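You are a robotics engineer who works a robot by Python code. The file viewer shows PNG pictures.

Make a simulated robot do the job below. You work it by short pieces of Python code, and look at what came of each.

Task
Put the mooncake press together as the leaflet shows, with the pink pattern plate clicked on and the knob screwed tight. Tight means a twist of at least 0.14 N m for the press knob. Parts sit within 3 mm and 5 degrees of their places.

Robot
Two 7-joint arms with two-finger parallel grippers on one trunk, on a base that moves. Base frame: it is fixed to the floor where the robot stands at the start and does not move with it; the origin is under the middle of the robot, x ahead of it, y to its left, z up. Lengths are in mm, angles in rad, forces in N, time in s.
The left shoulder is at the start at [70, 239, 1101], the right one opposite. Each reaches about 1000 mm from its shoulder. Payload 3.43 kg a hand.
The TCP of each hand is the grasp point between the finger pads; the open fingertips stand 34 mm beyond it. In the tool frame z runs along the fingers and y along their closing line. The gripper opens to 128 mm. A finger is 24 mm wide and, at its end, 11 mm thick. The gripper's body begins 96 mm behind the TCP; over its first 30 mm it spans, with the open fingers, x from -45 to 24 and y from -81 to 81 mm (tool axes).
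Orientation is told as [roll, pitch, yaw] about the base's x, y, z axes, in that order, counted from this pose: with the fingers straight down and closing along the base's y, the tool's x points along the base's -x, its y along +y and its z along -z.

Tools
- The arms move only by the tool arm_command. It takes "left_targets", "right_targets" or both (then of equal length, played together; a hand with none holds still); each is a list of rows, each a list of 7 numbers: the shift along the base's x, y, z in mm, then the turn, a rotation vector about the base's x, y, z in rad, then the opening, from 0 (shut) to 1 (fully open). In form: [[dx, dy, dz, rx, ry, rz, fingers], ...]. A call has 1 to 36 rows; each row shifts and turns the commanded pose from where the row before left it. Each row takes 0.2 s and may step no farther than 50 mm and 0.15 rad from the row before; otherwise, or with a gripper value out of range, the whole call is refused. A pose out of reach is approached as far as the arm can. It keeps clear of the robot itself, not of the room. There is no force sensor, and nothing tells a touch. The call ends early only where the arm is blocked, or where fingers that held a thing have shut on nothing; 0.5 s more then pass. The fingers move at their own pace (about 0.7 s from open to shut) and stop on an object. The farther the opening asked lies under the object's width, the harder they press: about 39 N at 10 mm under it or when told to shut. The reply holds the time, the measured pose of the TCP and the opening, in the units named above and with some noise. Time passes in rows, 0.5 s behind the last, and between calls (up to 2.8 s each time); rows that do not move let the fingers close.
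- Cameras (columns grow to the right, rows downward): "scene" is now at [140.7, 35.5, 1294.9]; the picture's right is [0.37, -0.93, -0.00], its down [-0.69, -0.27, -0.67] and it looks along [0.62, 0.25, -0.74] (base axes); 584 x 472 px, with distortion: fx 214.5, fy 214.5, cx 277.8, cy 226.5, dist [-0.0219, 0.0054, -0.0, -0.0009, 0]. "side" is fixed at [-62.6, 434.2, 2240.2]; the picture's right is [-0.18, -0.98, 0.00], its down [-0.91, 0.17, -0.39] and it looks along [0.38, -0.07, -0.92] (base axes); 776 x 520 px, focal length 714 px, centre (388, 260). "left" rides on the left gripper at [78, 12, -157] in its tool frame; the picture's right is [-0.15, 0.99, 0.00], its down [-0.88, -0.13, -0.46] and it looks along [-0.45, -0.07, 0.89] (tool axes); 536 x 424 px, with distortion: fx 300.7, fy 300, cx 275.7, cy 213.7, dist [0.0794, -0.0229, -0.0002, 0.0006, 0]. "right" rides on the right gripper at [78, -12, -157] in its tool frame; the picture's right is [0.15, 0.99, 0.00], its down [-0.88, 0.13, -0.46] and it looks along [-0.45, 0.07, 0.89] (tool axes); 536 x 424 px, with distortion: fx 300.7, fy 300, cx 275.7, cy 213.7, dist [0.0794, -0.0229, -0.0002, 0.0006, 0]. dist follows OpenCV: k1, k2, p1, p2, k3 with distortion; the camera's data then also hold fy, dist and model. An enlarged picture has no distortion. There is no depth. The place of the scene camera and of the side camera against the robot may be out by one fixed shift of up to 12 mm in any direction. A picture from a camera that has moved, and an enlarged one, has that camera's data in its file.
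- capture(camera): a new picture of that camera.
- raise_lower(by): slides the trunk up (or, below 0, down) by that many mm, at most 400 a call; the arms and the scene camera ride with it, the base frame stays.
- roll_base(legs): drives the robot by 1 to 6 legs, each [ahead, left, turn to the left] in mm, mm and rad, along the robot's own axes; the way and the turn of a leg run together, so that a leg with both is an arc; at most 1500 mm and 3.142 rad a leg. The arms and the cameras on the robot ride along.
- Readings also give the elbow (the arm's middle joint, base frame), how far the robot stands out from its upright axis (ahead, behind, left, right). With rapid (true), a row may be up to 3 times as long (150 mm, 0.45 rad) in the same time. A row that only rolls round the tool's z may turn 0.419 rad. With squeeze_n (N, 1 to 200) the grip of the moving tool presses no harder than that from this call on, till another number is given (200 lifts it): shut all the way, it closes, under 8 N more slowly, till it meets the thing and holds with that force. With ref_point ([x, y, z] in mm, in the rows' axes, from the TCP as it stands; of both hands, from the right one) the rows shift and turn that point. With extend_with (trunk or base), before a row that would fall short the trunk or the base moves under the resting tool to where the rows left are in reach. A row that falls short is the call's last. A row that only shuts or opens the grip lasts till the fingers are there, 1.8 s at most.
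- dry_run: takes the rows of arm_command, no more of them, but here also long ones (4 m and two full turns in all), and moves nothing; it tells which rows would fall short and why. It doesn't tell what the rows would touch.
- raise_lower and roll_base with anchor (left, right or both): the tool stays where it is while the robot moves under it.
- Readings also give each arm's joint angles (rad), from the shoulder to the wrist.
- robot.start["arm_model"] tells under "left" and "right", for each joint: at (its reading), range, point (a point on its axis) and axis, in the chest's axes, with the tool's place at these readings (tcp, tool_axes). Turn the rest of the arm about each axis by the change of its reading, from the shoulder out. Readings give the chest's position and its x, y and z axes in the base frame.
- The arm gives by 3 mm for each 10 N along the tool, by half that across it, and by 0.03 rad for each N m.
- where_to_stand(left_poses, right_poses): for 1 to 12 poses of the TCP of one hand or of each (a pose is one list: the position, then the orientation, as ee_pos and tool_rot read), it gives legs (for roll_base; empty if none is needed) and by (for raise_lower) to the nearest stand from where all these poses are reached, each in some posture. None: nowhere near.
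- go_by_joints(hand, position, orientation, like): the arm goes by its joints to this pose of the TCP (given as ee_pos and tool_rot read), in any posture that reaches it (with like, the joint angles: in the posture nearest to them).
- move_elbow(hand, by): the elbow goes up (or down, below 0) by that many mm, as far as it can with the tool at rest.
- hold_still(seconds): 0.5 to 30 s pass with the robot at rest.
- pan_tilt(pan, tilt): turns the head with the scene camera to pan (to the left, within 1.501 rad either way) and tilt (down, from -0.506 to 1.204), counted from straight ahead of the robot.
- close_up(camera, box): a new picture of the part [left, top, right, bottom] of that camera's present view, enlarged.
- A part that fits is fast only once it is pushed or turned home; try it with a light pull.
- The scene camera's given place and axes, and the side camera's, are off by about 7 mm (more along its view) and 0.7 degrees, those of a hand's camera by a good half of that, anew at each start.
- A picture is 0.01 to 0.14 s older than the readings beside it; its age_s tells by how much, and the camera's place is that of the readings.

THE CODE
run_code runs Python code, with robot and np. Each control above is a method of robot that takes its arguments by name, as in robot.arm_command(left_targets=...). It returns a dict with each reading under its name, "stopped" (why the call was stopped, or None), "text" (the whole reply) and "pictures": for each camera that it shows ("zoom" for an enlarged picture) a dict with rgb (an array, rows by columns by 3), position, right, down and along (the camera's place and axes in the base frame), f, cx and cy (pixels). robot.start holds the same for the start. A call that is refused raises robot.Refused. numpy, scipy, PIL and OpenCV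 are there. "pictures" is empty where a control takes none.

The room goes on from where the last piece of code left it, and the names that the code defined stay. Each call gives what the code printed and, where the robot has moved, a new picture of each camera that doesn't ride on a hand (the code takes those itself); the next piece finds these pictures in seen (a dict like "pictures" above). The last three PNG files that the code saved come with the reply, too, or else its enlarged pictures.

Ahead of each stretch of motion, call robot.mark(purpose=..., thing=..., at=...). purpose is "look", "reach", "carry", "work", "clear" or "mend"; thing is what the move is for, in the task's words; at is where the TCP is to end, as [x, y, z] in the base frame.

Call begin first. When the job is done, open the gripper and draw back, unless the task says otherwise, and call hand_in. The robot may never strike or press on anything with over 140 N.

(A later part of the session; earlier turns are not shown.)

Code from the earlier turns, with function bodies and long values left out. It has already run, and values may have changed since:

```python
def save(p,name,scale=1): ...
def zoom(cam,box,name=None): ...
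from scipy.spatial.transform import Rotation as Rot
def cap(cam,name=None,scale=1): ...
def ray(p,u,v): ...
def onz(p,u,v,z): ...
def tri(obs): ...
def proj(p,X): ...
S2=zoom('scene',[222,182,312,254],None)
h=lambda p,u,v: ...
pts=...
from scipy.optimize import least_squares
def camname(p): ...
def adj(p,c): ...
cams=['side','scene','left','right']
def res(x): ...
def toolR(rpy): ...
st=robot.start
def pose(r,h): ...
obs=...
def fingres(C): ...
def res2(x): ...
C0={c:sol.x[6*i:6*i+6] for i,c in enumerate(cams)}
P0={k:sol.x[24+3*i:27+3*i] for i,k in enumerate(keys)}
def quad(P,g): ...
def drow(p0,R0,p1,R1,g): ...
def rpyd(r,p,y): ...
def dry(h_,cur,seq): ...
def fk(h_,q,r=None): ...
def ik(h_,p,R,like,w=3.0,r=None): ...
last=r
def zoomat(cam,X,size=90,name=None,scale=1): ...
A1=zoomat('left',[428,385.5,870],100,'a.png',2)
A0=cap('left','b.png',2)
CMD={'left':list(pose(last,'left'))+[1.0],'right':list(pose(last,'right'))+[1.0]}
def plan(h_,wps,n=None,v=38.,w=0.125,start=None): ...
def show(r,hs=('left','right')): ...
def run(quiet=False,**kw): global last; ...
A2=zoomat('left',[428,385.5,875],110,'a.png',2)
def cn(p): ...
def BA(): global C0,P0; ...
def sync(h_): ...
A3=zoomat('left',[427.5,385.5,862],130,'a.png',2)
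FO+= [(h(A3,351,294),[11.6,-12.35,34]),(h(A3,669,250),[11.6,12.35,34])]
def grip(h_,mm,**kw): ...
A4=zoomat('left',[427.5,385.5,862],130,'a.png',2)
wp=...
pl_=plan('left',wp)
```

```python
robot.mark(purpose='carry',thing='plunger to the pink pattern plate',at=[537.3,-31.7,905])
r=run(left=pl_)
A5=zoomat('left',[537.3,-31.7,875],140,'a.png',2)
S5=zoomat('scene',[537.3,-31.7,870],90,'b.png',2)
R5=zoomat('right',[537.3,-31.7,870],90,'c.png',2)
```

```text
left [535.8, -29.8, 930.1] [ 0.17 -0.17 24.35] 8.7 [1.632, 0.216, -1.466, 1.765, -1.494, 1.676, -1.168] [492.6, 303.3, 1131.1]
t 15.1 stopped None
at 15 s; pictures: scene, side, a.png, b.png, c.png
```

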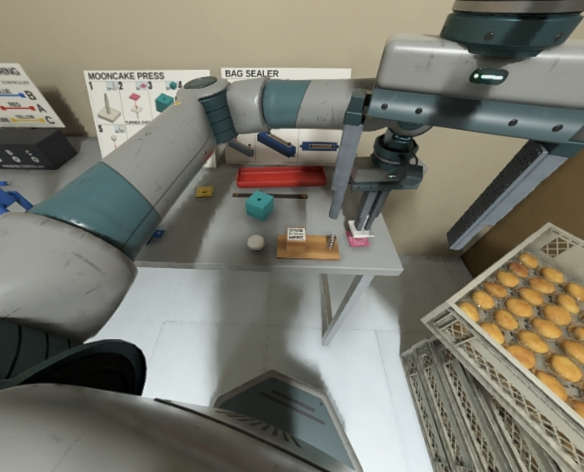

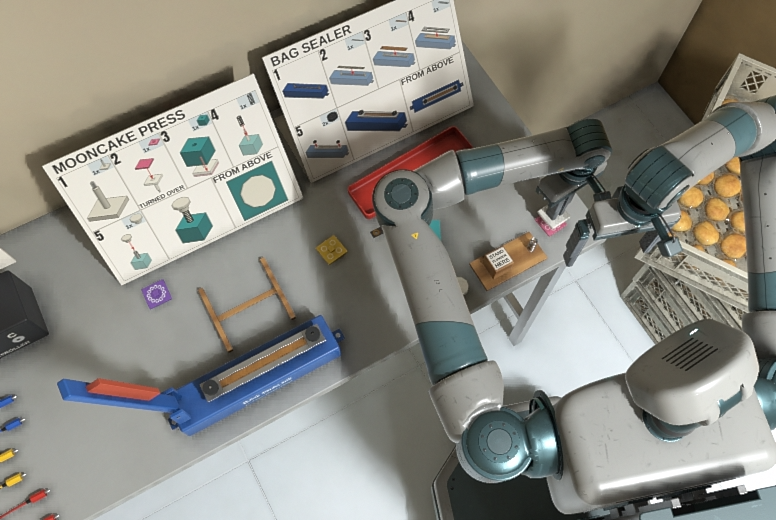

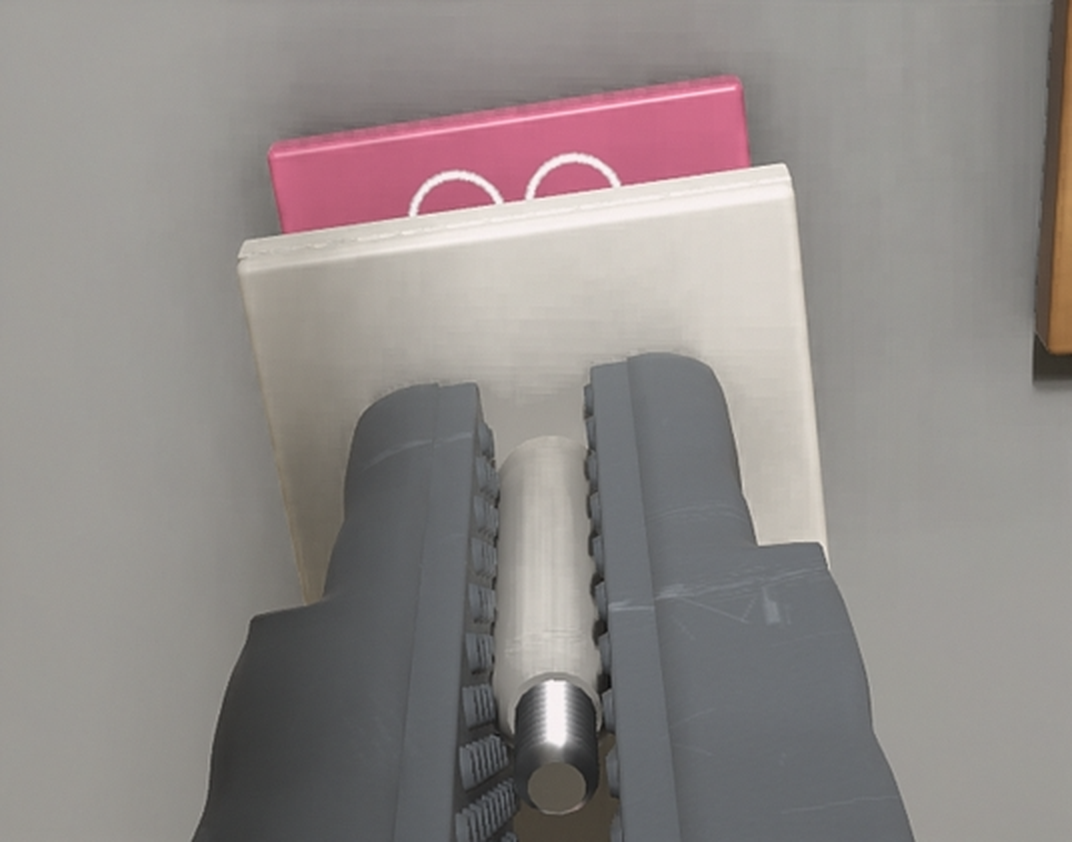

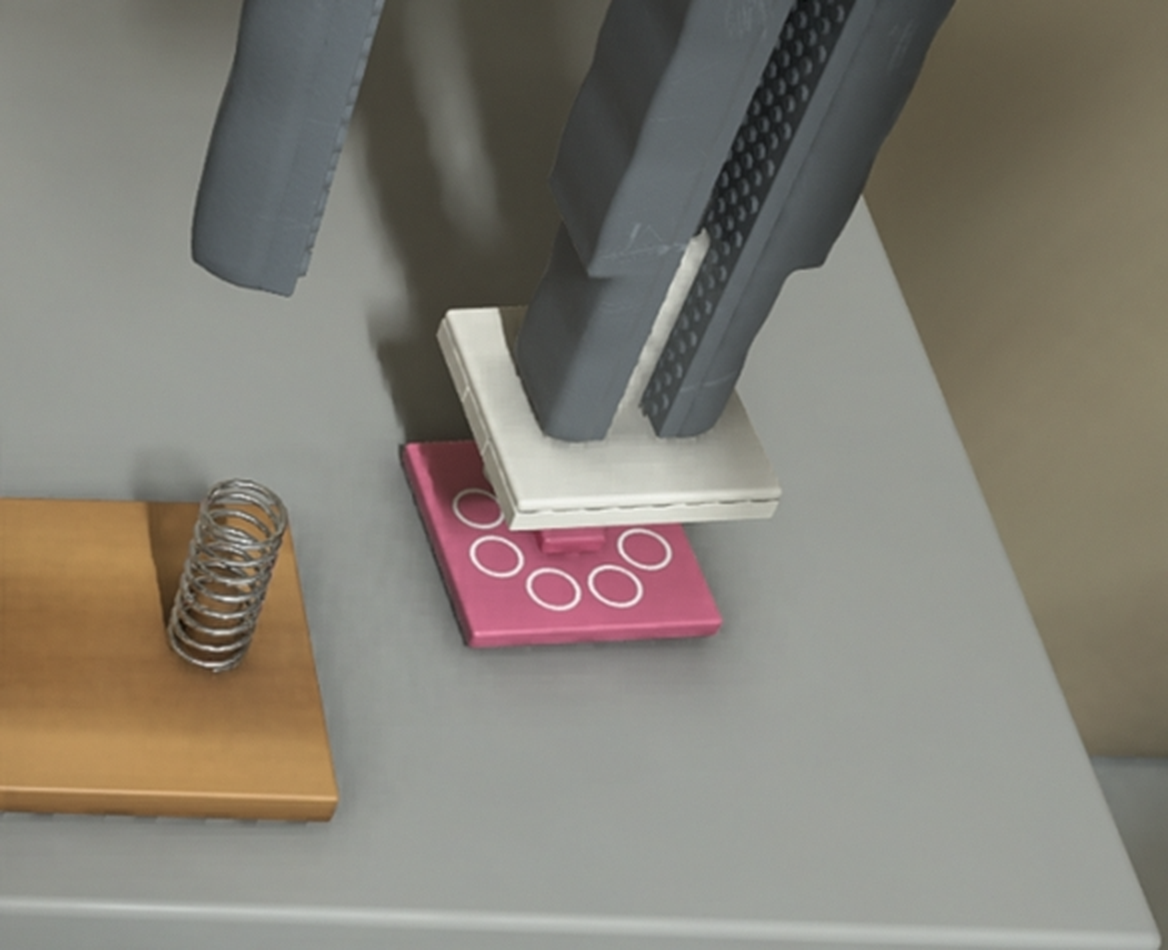

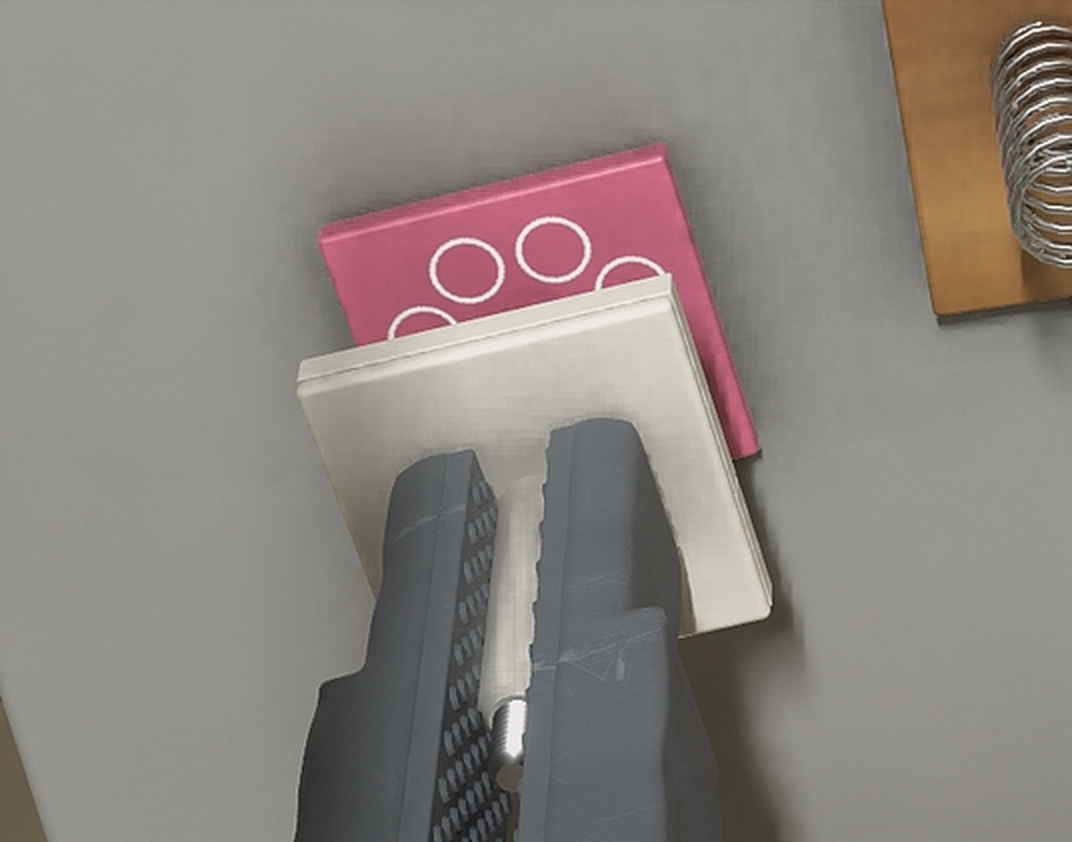

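```python
ZT=847.4
def W(p,u,v,z,s=2):
    q=adj(p,C0[cn(p)]); return onz(q,(u+.5)/s-.5,(v+.5)/s-.5,z)
def edge(p,a,b,z,half=24,s=2,lab=''):
    A=W(p,*a,z,s);B=W(p,*b,z,s); e=B-A; L=np.linalg.norm(e); e/=L; n=np.array([e[1],-e[0],0])
    c=(A+B)/2+n*half; yaw=np.degrees(np.arctan2(n[1],n[0]))
    print(lab,'centre',c.round(2),'yaw',round(yaw,2),'len',round(L,2)); return c,yaw
edge(A4,(191,135),(772,52),ZT,lab='plunger on table')
edge(A5,(244,240),(787,163),ZT+38.5,lab='plunger')
edge(A5,(271,144),(739,75),ZT+.5,lab='pink')
edge(R5,(302,360),(670,273),ZT+38.5,lab='R plunger')
edge(R5,(321,227),(664,143),ZT+.5,lab='R pink')
edge(S5,(774,518),(510,530),ZT+38.5,lab='S plunger')
edge(S5,(719,634),(471,647),ZT+.5,lab='S pink')
```

```text
plunger on table centre [427.97 384.55 847.4 ] yaw 18.22 len 48.97
plunger centre [536.21 -30.6  885.9 ] yaw 24.1 len 48.32
pink centre [537.3  -31.57 847.9 ] yaw 24.26 len 48.68
R plunger centre [535.08 -30.33 885.9 ] yaw 24.09 len 48.18
R pink centre [536.96 -31.42 847.9 ] yaw 24.32 len 48.43
S plunger centre [535.97 -30.65 885.9 ] yaw 24.02 len 48.94
S pink centre [538.39 -32.14 847.9 ] yaw 24.42 len 48.75
at 15 s; pictures: none, as the robot has not moved
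```

```python
def rel(h_,d,dyaw=0,g=None,drot=None,**kw):
    p,R,g0=CMD[h_]; rv=np.array([0,0,np.radians(dyaw)])+(0 if drot is None else np.radians(drot))
    return plan(h_,[(p+np.array(d,float),Rot.from_rotvec(rv).as_matrix()@R,g0*128 if g is None else g)],**kw)
r=run(left=rel('left',[0.9,-1.0,-24],0.2,n=3))
A6=zoomat('left',[527,-36,860],130,'a.png',2)
S6=zoomat('scene',[537.3,-31.7,870],90,'b.png',2)
R6=zoomat('right',[537.3,-31.7,860],90,'c.png',2)
```

```text
left [538.9, -31.7, 906.0] [ 0.06  0.   24.18] 8.7 [1.6, 0.215, -1.489, 1.766, -1.529, 1.655, -1.169] [492.5, 303.8, 1113.7]
t 16.1 stopped None
at 16 s; pictures: scene, side, a.png, b.png, c.png
```

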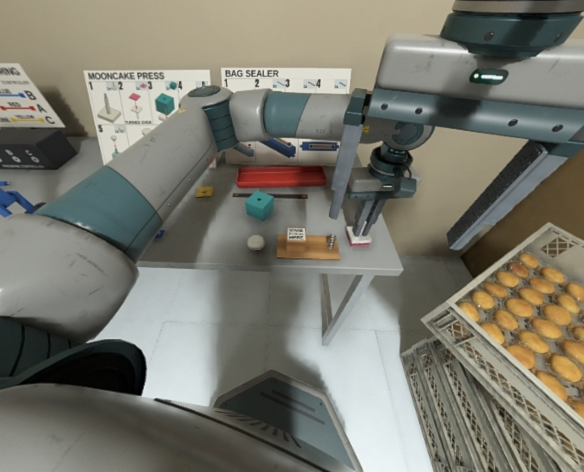

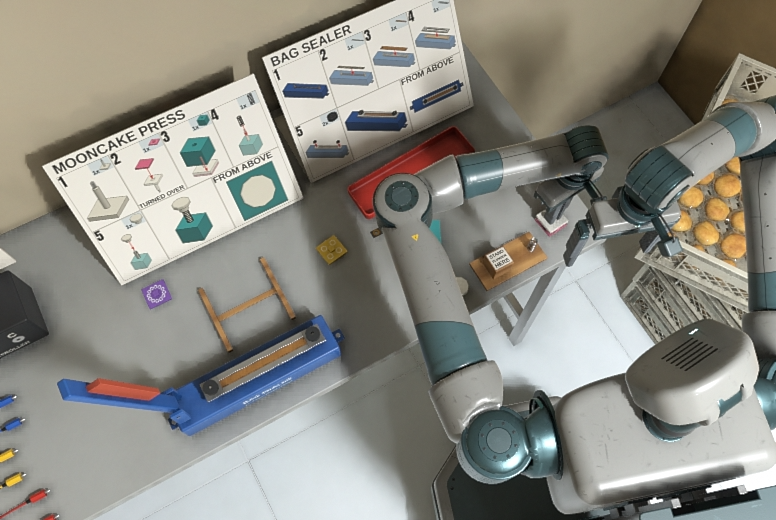

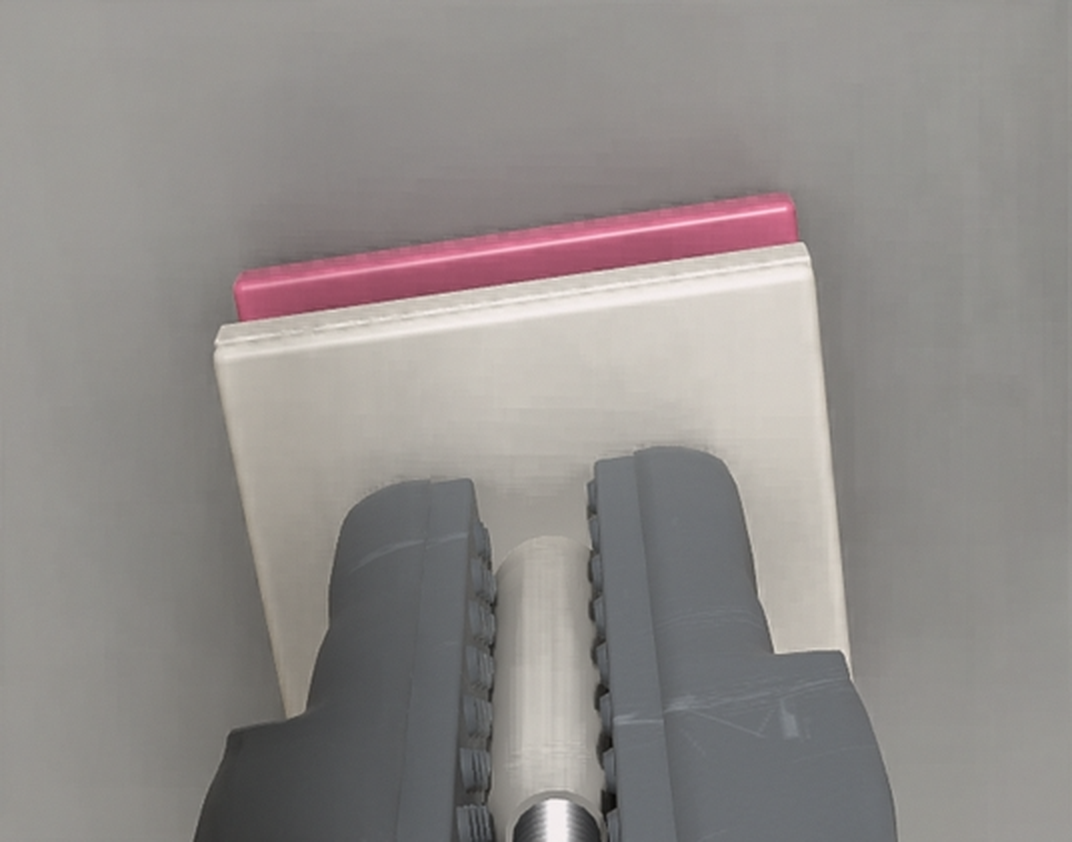

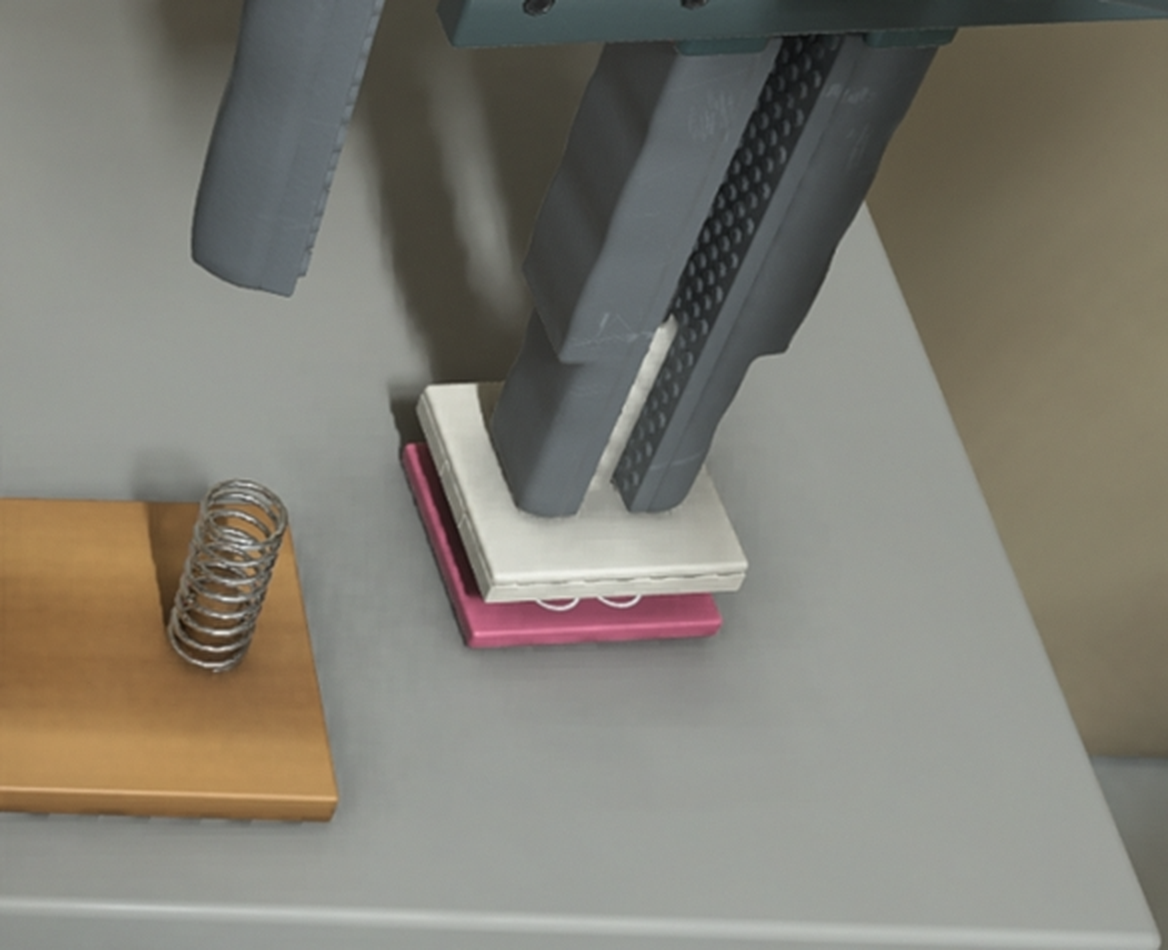

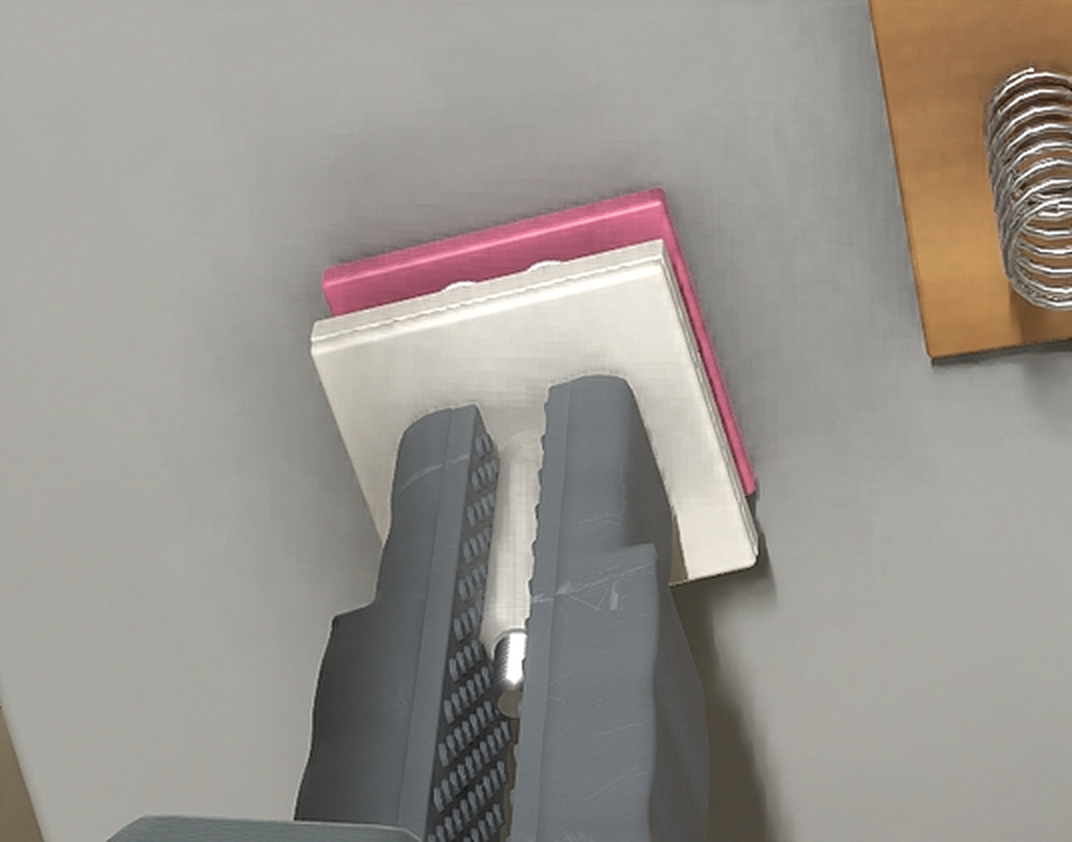

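```python
for hh in (14.4,13):
    for p,a,b,c,d in((A6,(220,324),(805,242),(238,271),(790,192)),(R6,(315,321),(661,238),(325,269),(662,187)),(S6,(741,590),(485,603),(719,634),(471,647))):
        x,y=edge(p,a,b,ZT+hh,lab='plunger'); x2,y2=edge(p,c,d,ZT+.5,lab='pink'); print('   ->',(x2-x).round(2),round(y2-y,2))
```

```text
plunger centre [537.79 -31.94 861.8 ] yaw 23.99 len 48.78
pink centre [537.02 -32.07 847.9 ] yaw 24.08 len 48.73
   -> [ -0.76  -0.12 -13.9 ] 0.09
plunger centre [537.21 -31.46 861.8 ] yaw 24.13 len 48.31
pink centre [536.86 -31.55 847.9 ] yaw 24.23 len 48.29
   -> [ -0.35  -0.09 -13.9 ] 0.1
plunger centre [538.35 -31.84 861.8 ] yaw 24.34 len 49.33
pink centre [538.44 -32.23 847.9 ] yaw 24.42 len 48.74
   -> [  0.09  -0.4  -13.9 ] 0.08
plunger centre [538.16 -31.85 860.4 ] yaw 23.99 len 49.12
pink centre [537.02 -32.07 847.9 ] yaw 24.08 len 48.73
   -> [ -1.14  -0.22 -12.5 ] 0.09
plunger centre [538.   -31.45 860.4 ] yaw 24.13 len 48.47
pink centre [536.86 -31.55 847.9 ] yaw 24.23 len 48.29
   -> [ -1.13  -0.1  -12.5 ] 0.1
plunger centre [539.59 -32.08 860.4 ] yaw 24.34 len 49.5
pink centre [538.44 -32.23 847.9 ] yaw 24.42 len 48.74
   -> [ -1.15  -0.15 -12.5 ] 0.08
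at 16 s; pictures: none, as the robot has not moved
```

```python
def rows_rel(h_,ds,g=None):
    p,R,g0=CMD[h_]; g=g0 if g is None else g/128.
    rows=[]
    for d in ds:
        d=list(d)+[0]*(6-len(d)); rows.append([float(x) for x in d]+[g]); p=p+np.array(d[:3]); R=Rot.from_rotvec(d[3:6]).as_matrix()@R
    return rows,[p,R,g]
robot.mark(purpose='work',thing='plunger onto the pink pattern plate',at=[537.5,-31.9,896])
r=run(left=rows_rel('left',[[-0.95,-0.15,-1.5],[0,0,-2],[0,0,-3],[0,0,-3.5]]))
print(CMD['left'][0])
def three(X,zl=130):
    a=zoomat('left',X,zl); s=zoomat('scene',X,90); rr=zoomat('right',X,90)
    save(a,'a.png',1.5);save(s,'b.png',2);save(rr,'c.png',1.5); return a,s,rr
A7,S7,R7=three([532,-34,860])
```

```text
left [535.9, -32.8, 897.6] [ 0.    0.   24.29] 8.7 [1.588, 0.215, -1.496, 1.772, -1.543, 1.644, -1.166] [491.3, 303.3, 1110.6]
t 17.2 stopped None
[537.25 -32.85 896.  ]
at 17 s; pictures: scene, side, a.png, b.png, c.png
```

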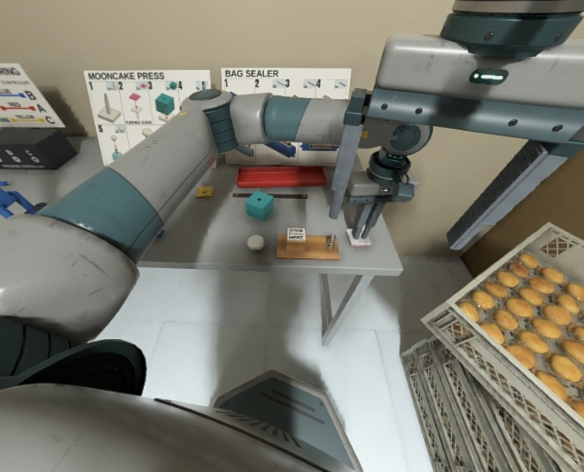

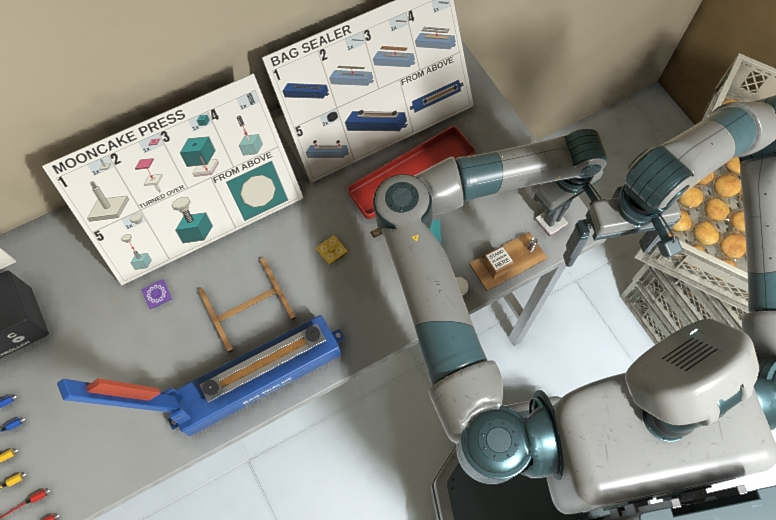

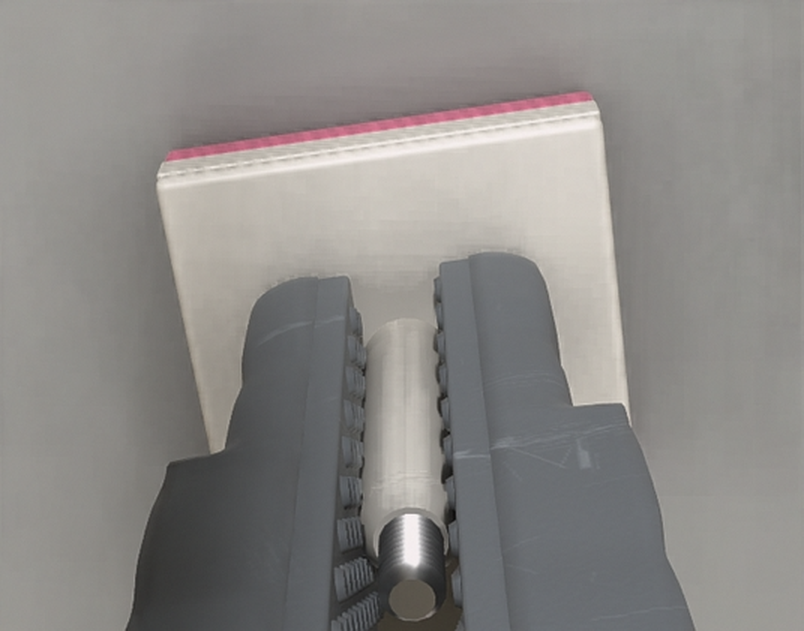

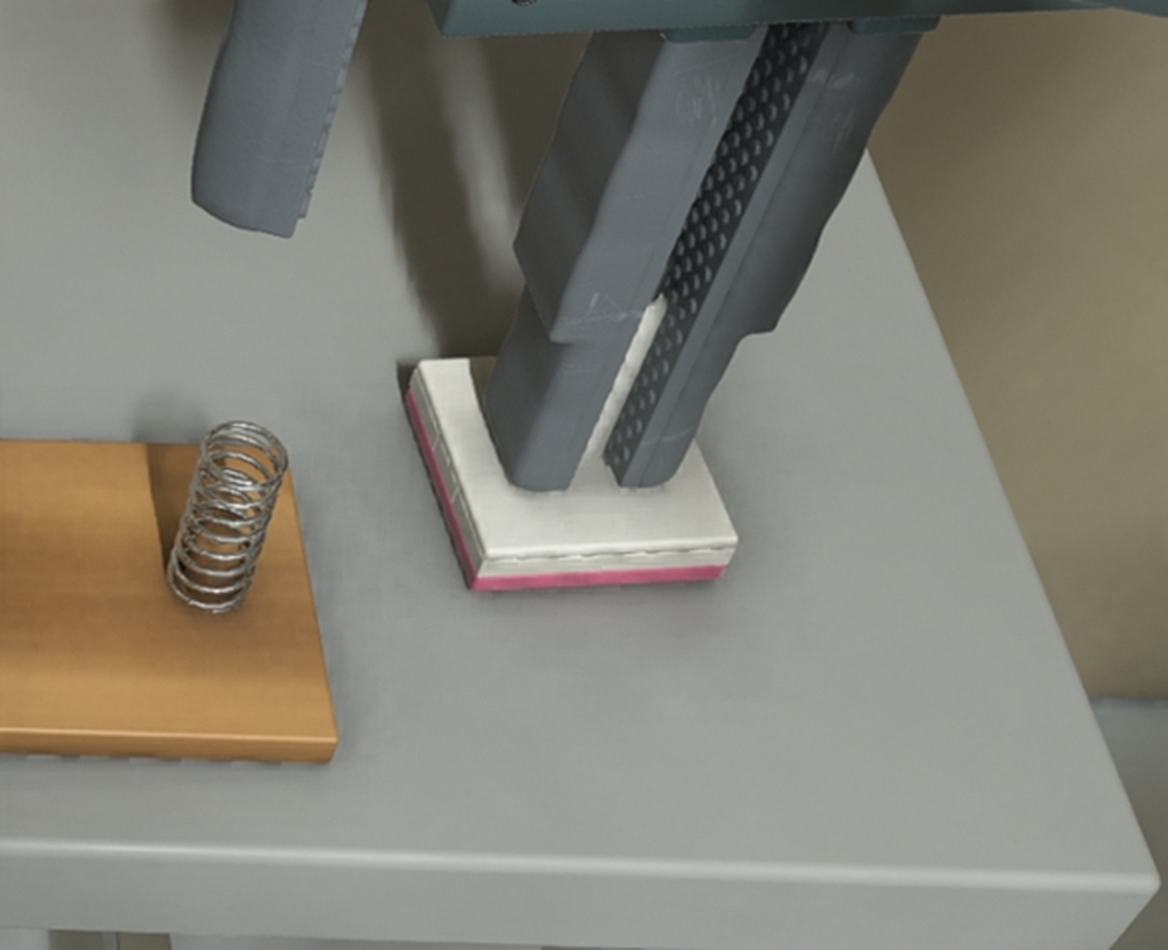

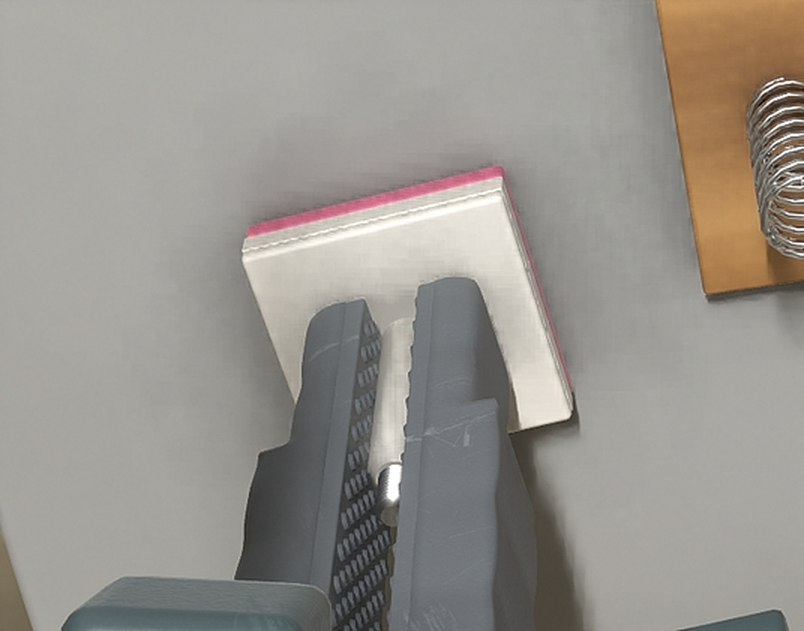

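```python
r=run(left=rows_rel('left',[[0,0,-3],[0,0,-3],[0,0,-2],[0,0,-1]]))
print(CMD['left'][0])
A8,S8,R8=three([532,-34,860])
```

```text
left [535.8, -32.7, 897.3] [-0.11  0.   24.29] 8.7 [1.587, 0.215, -1.496, 1.768, -1.545, 1.642, -1.171] [492.3, 306.6, 1112.2]
t 18.3 stopped None
[537.25 -32.85 887.  ]
at 18 s; pictures: scene, side, a.png, b.png, c.png
```

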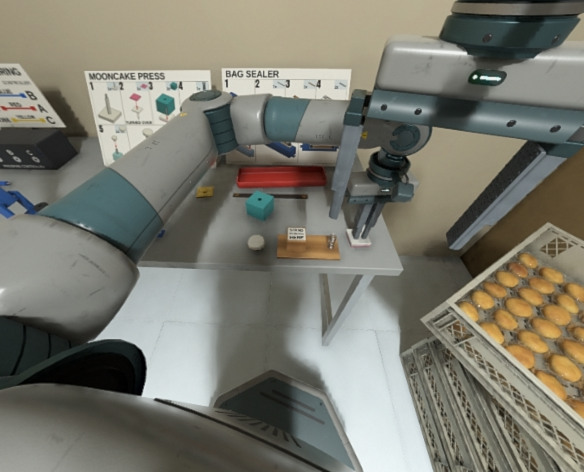

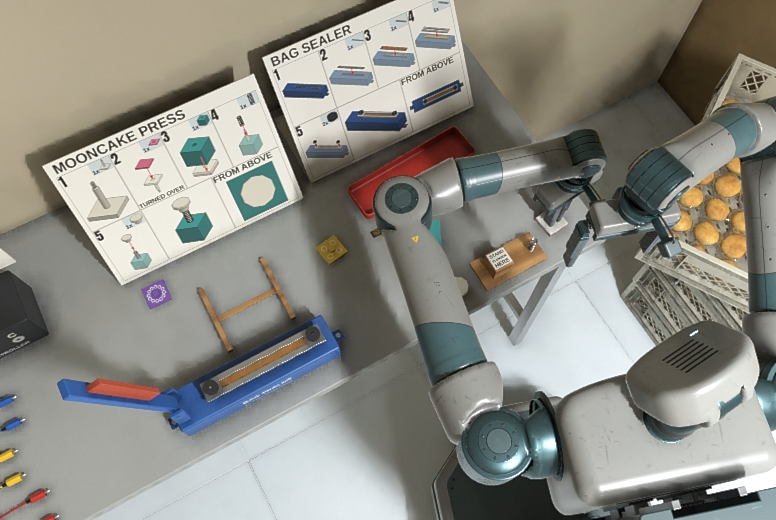

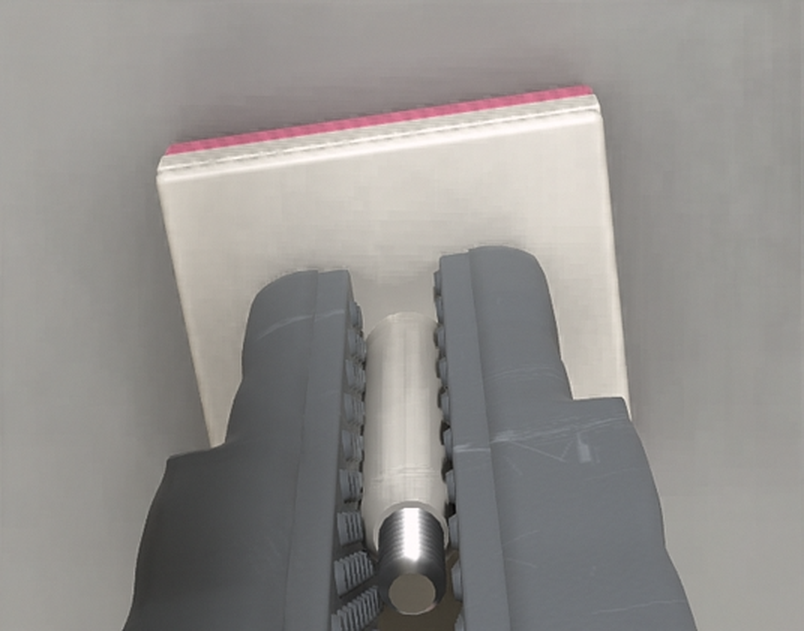

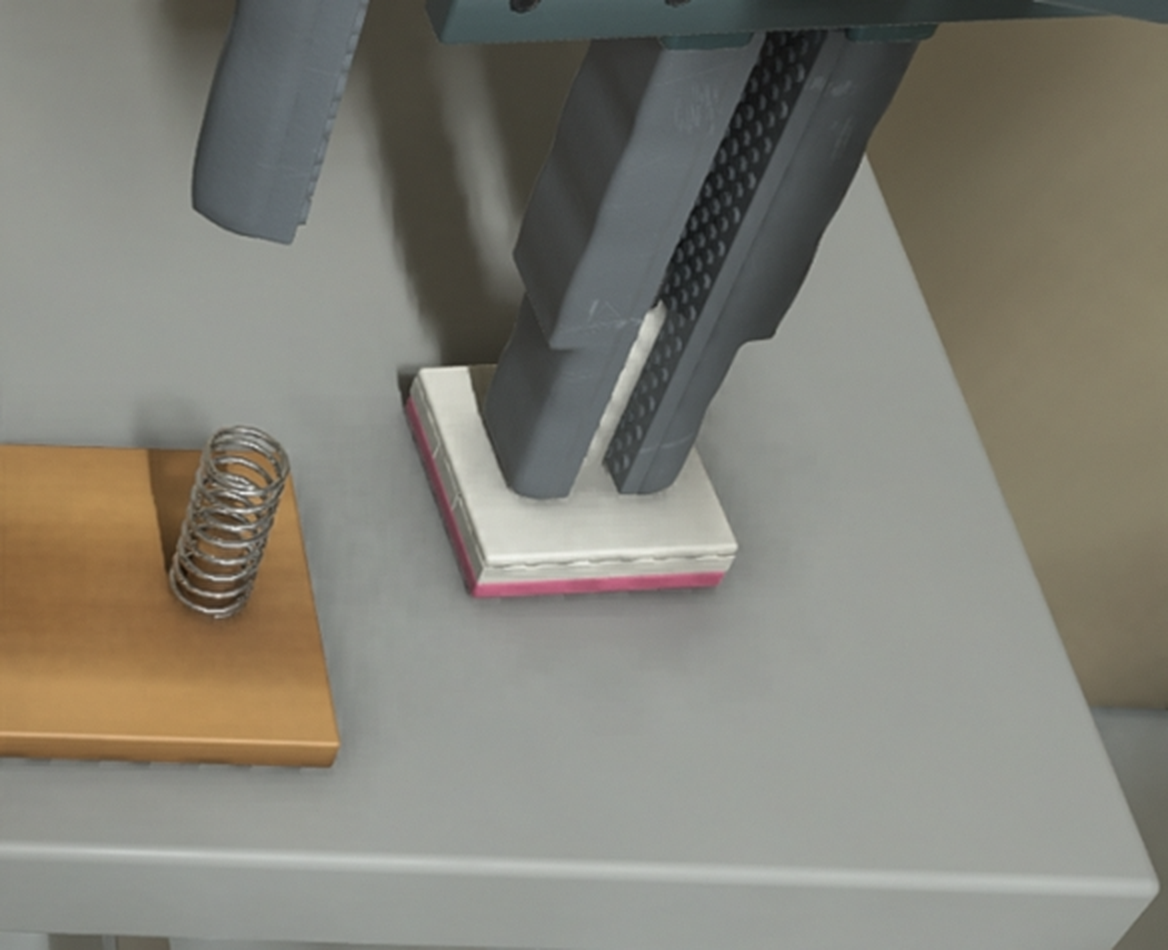

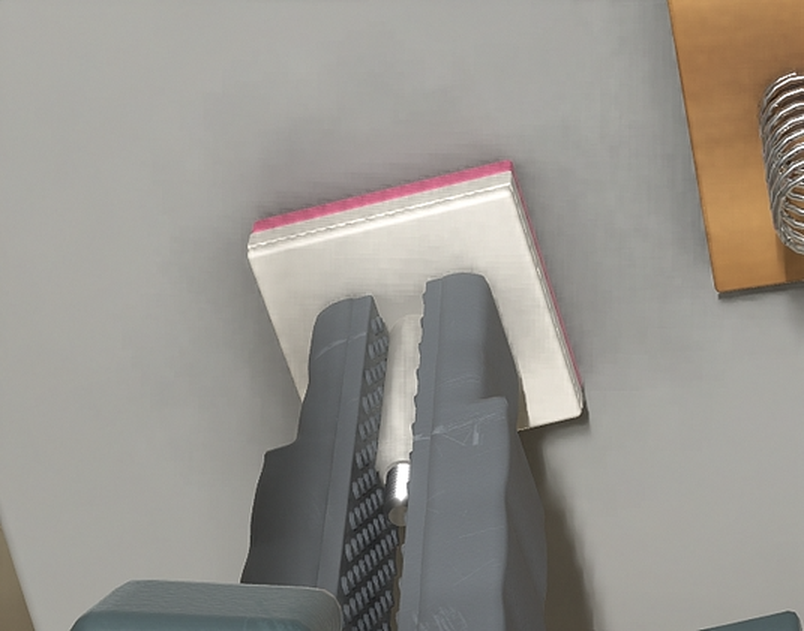

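```python
robot.mark(purpose='work',thing='pink pattern plate, light pull to check the click',at=[537,-33,925])
r=run(left=rows_rel('left',[[0,0,7],[0,0,9],[0,0,12],[0,0,10]]))
A9,S9,R9=three([532,-34,880])
```

```text
left [537.3, -32.1, 925.0] [ 0.11 -0.06 24.24] 8.7 [1.625, 0.213, -1.468, 1.763, -1.501, 1.676, -1.168] [493.2, 302.1, 1126.9]
t 19.6 stopped None
at 20 s; pictures: scene, side, a.png, b.png, c.png
```

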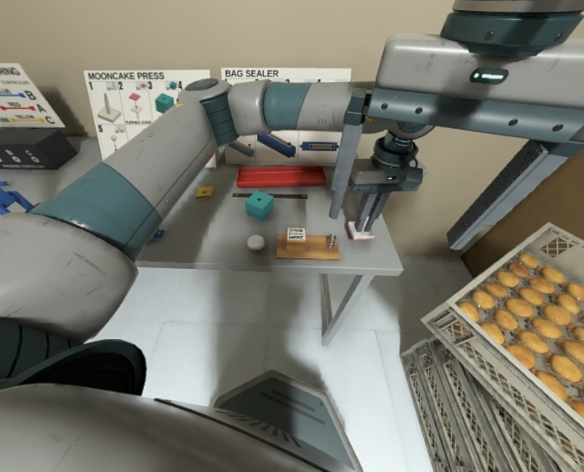

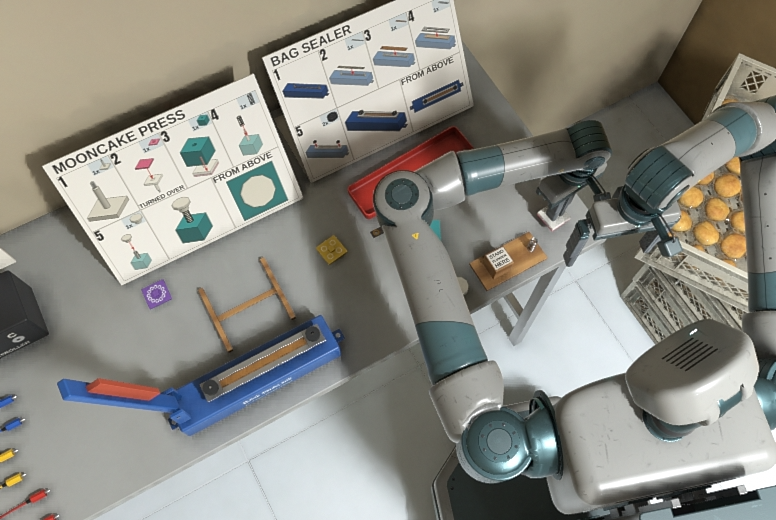

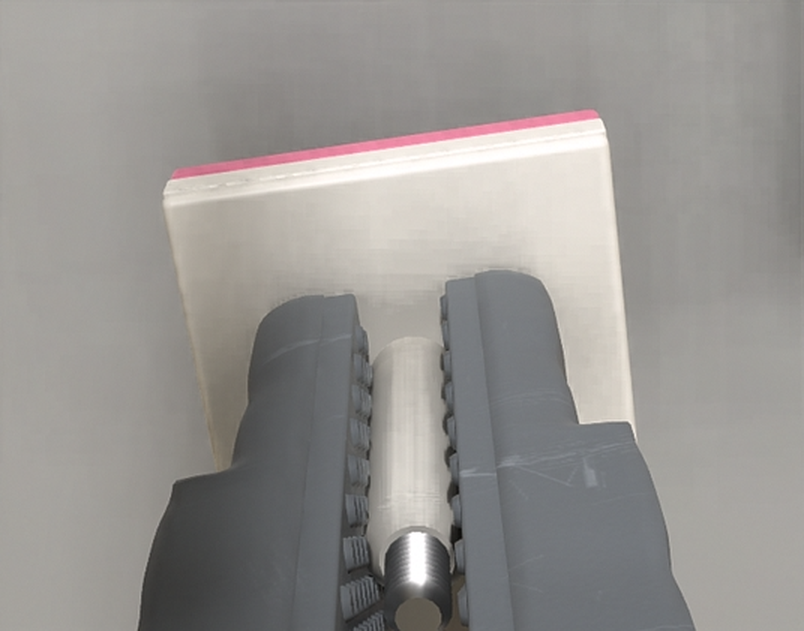

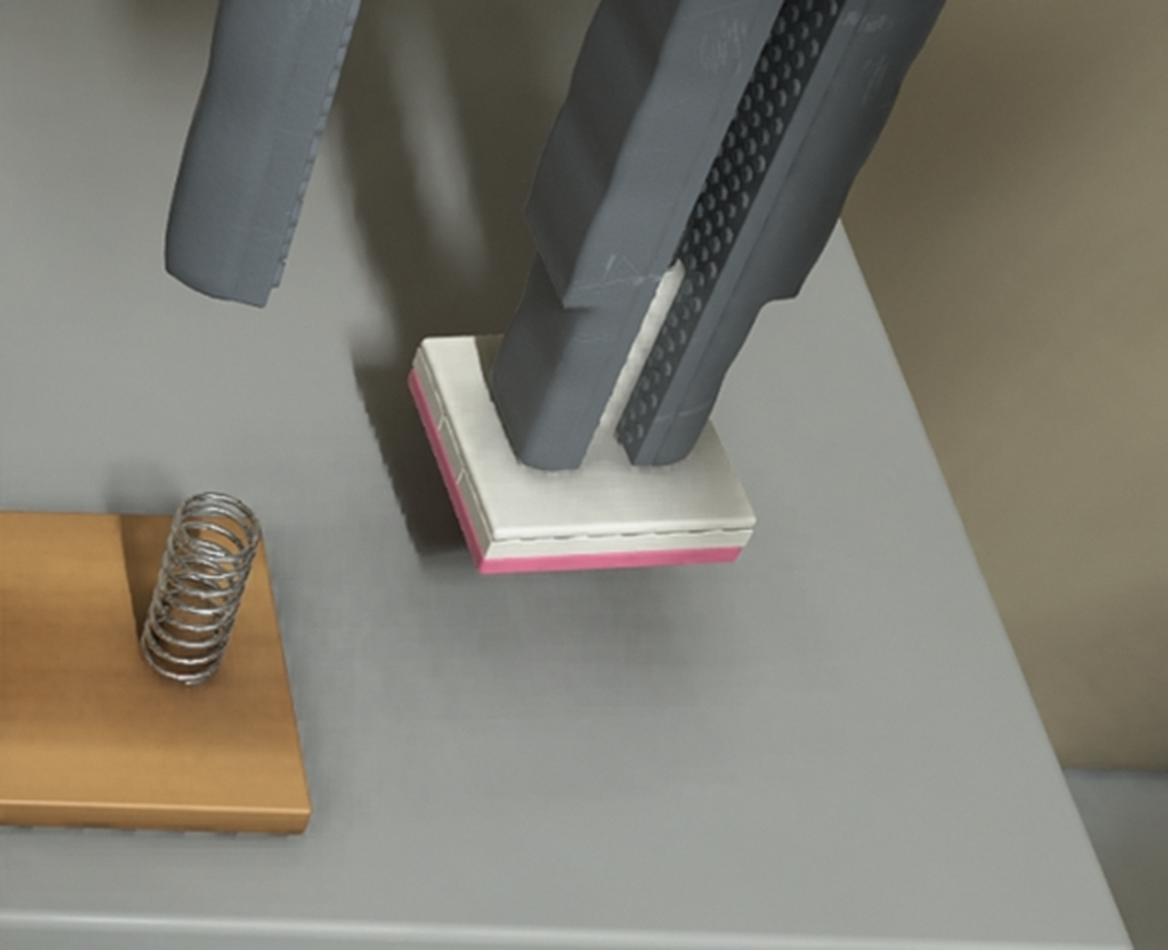

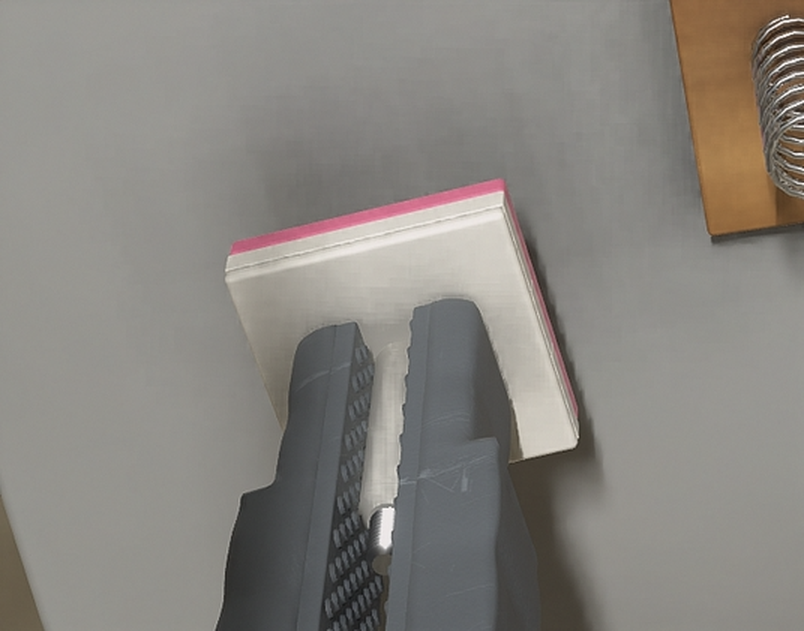

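```python
for uv in((831,594),(1067,600),(1078,777),(828,771)): print(W(S2,*uv,899.5).round(1))
print(np.mean([W(S2,*uv,899.5) for uv in((831,594),(1067,600),(1078,777),(828,771))],0), np.mean([W(S2,*uv,899.7) for uv in((839,603),(1060,608),(1070,765),(838,759))],0))
robot.mark(purpose='carry',thing='plunger with pink plate to the stand',at=[456.5,108.3,950])
r=run(left=plan('left',[([530,-20,965],rpyd(0,0,23.5),0),([495,42,982],rpyd(0,0,21),0),([460,102,975],rpyd(0,0,18.8),0),([456.5,108.3,962],rpyd(0,0,18.8),0)],v=32))
B1=zoomat('left',[446,105,905],130,'a.png',2);B1s=zoomat('scene',[456,108,905],90,'b.png',2);B1r=zoomat('right',[456,108,905],90,'c.png',2)
```

```text
[468.9 135.4 899.5]
[482.5  94.6 899.5]
[443.8  81.5 899.5]
[429.9 122.3 899.5]
[456.289 108.459 899.5  ] [456.442 108.375 899.7  ]
left [455.7, 108.6, 962.5] [ 0.17  0.11 18.85] 8.7 [1.665, 0.553, -1.375, 2.185, -1.365, 1.726, -1.164] [445.3, 439.2, 1145.5]
t 22.4 stopped None
at 22 s; pictures: scene, side, a.png, b.png, c.png
```

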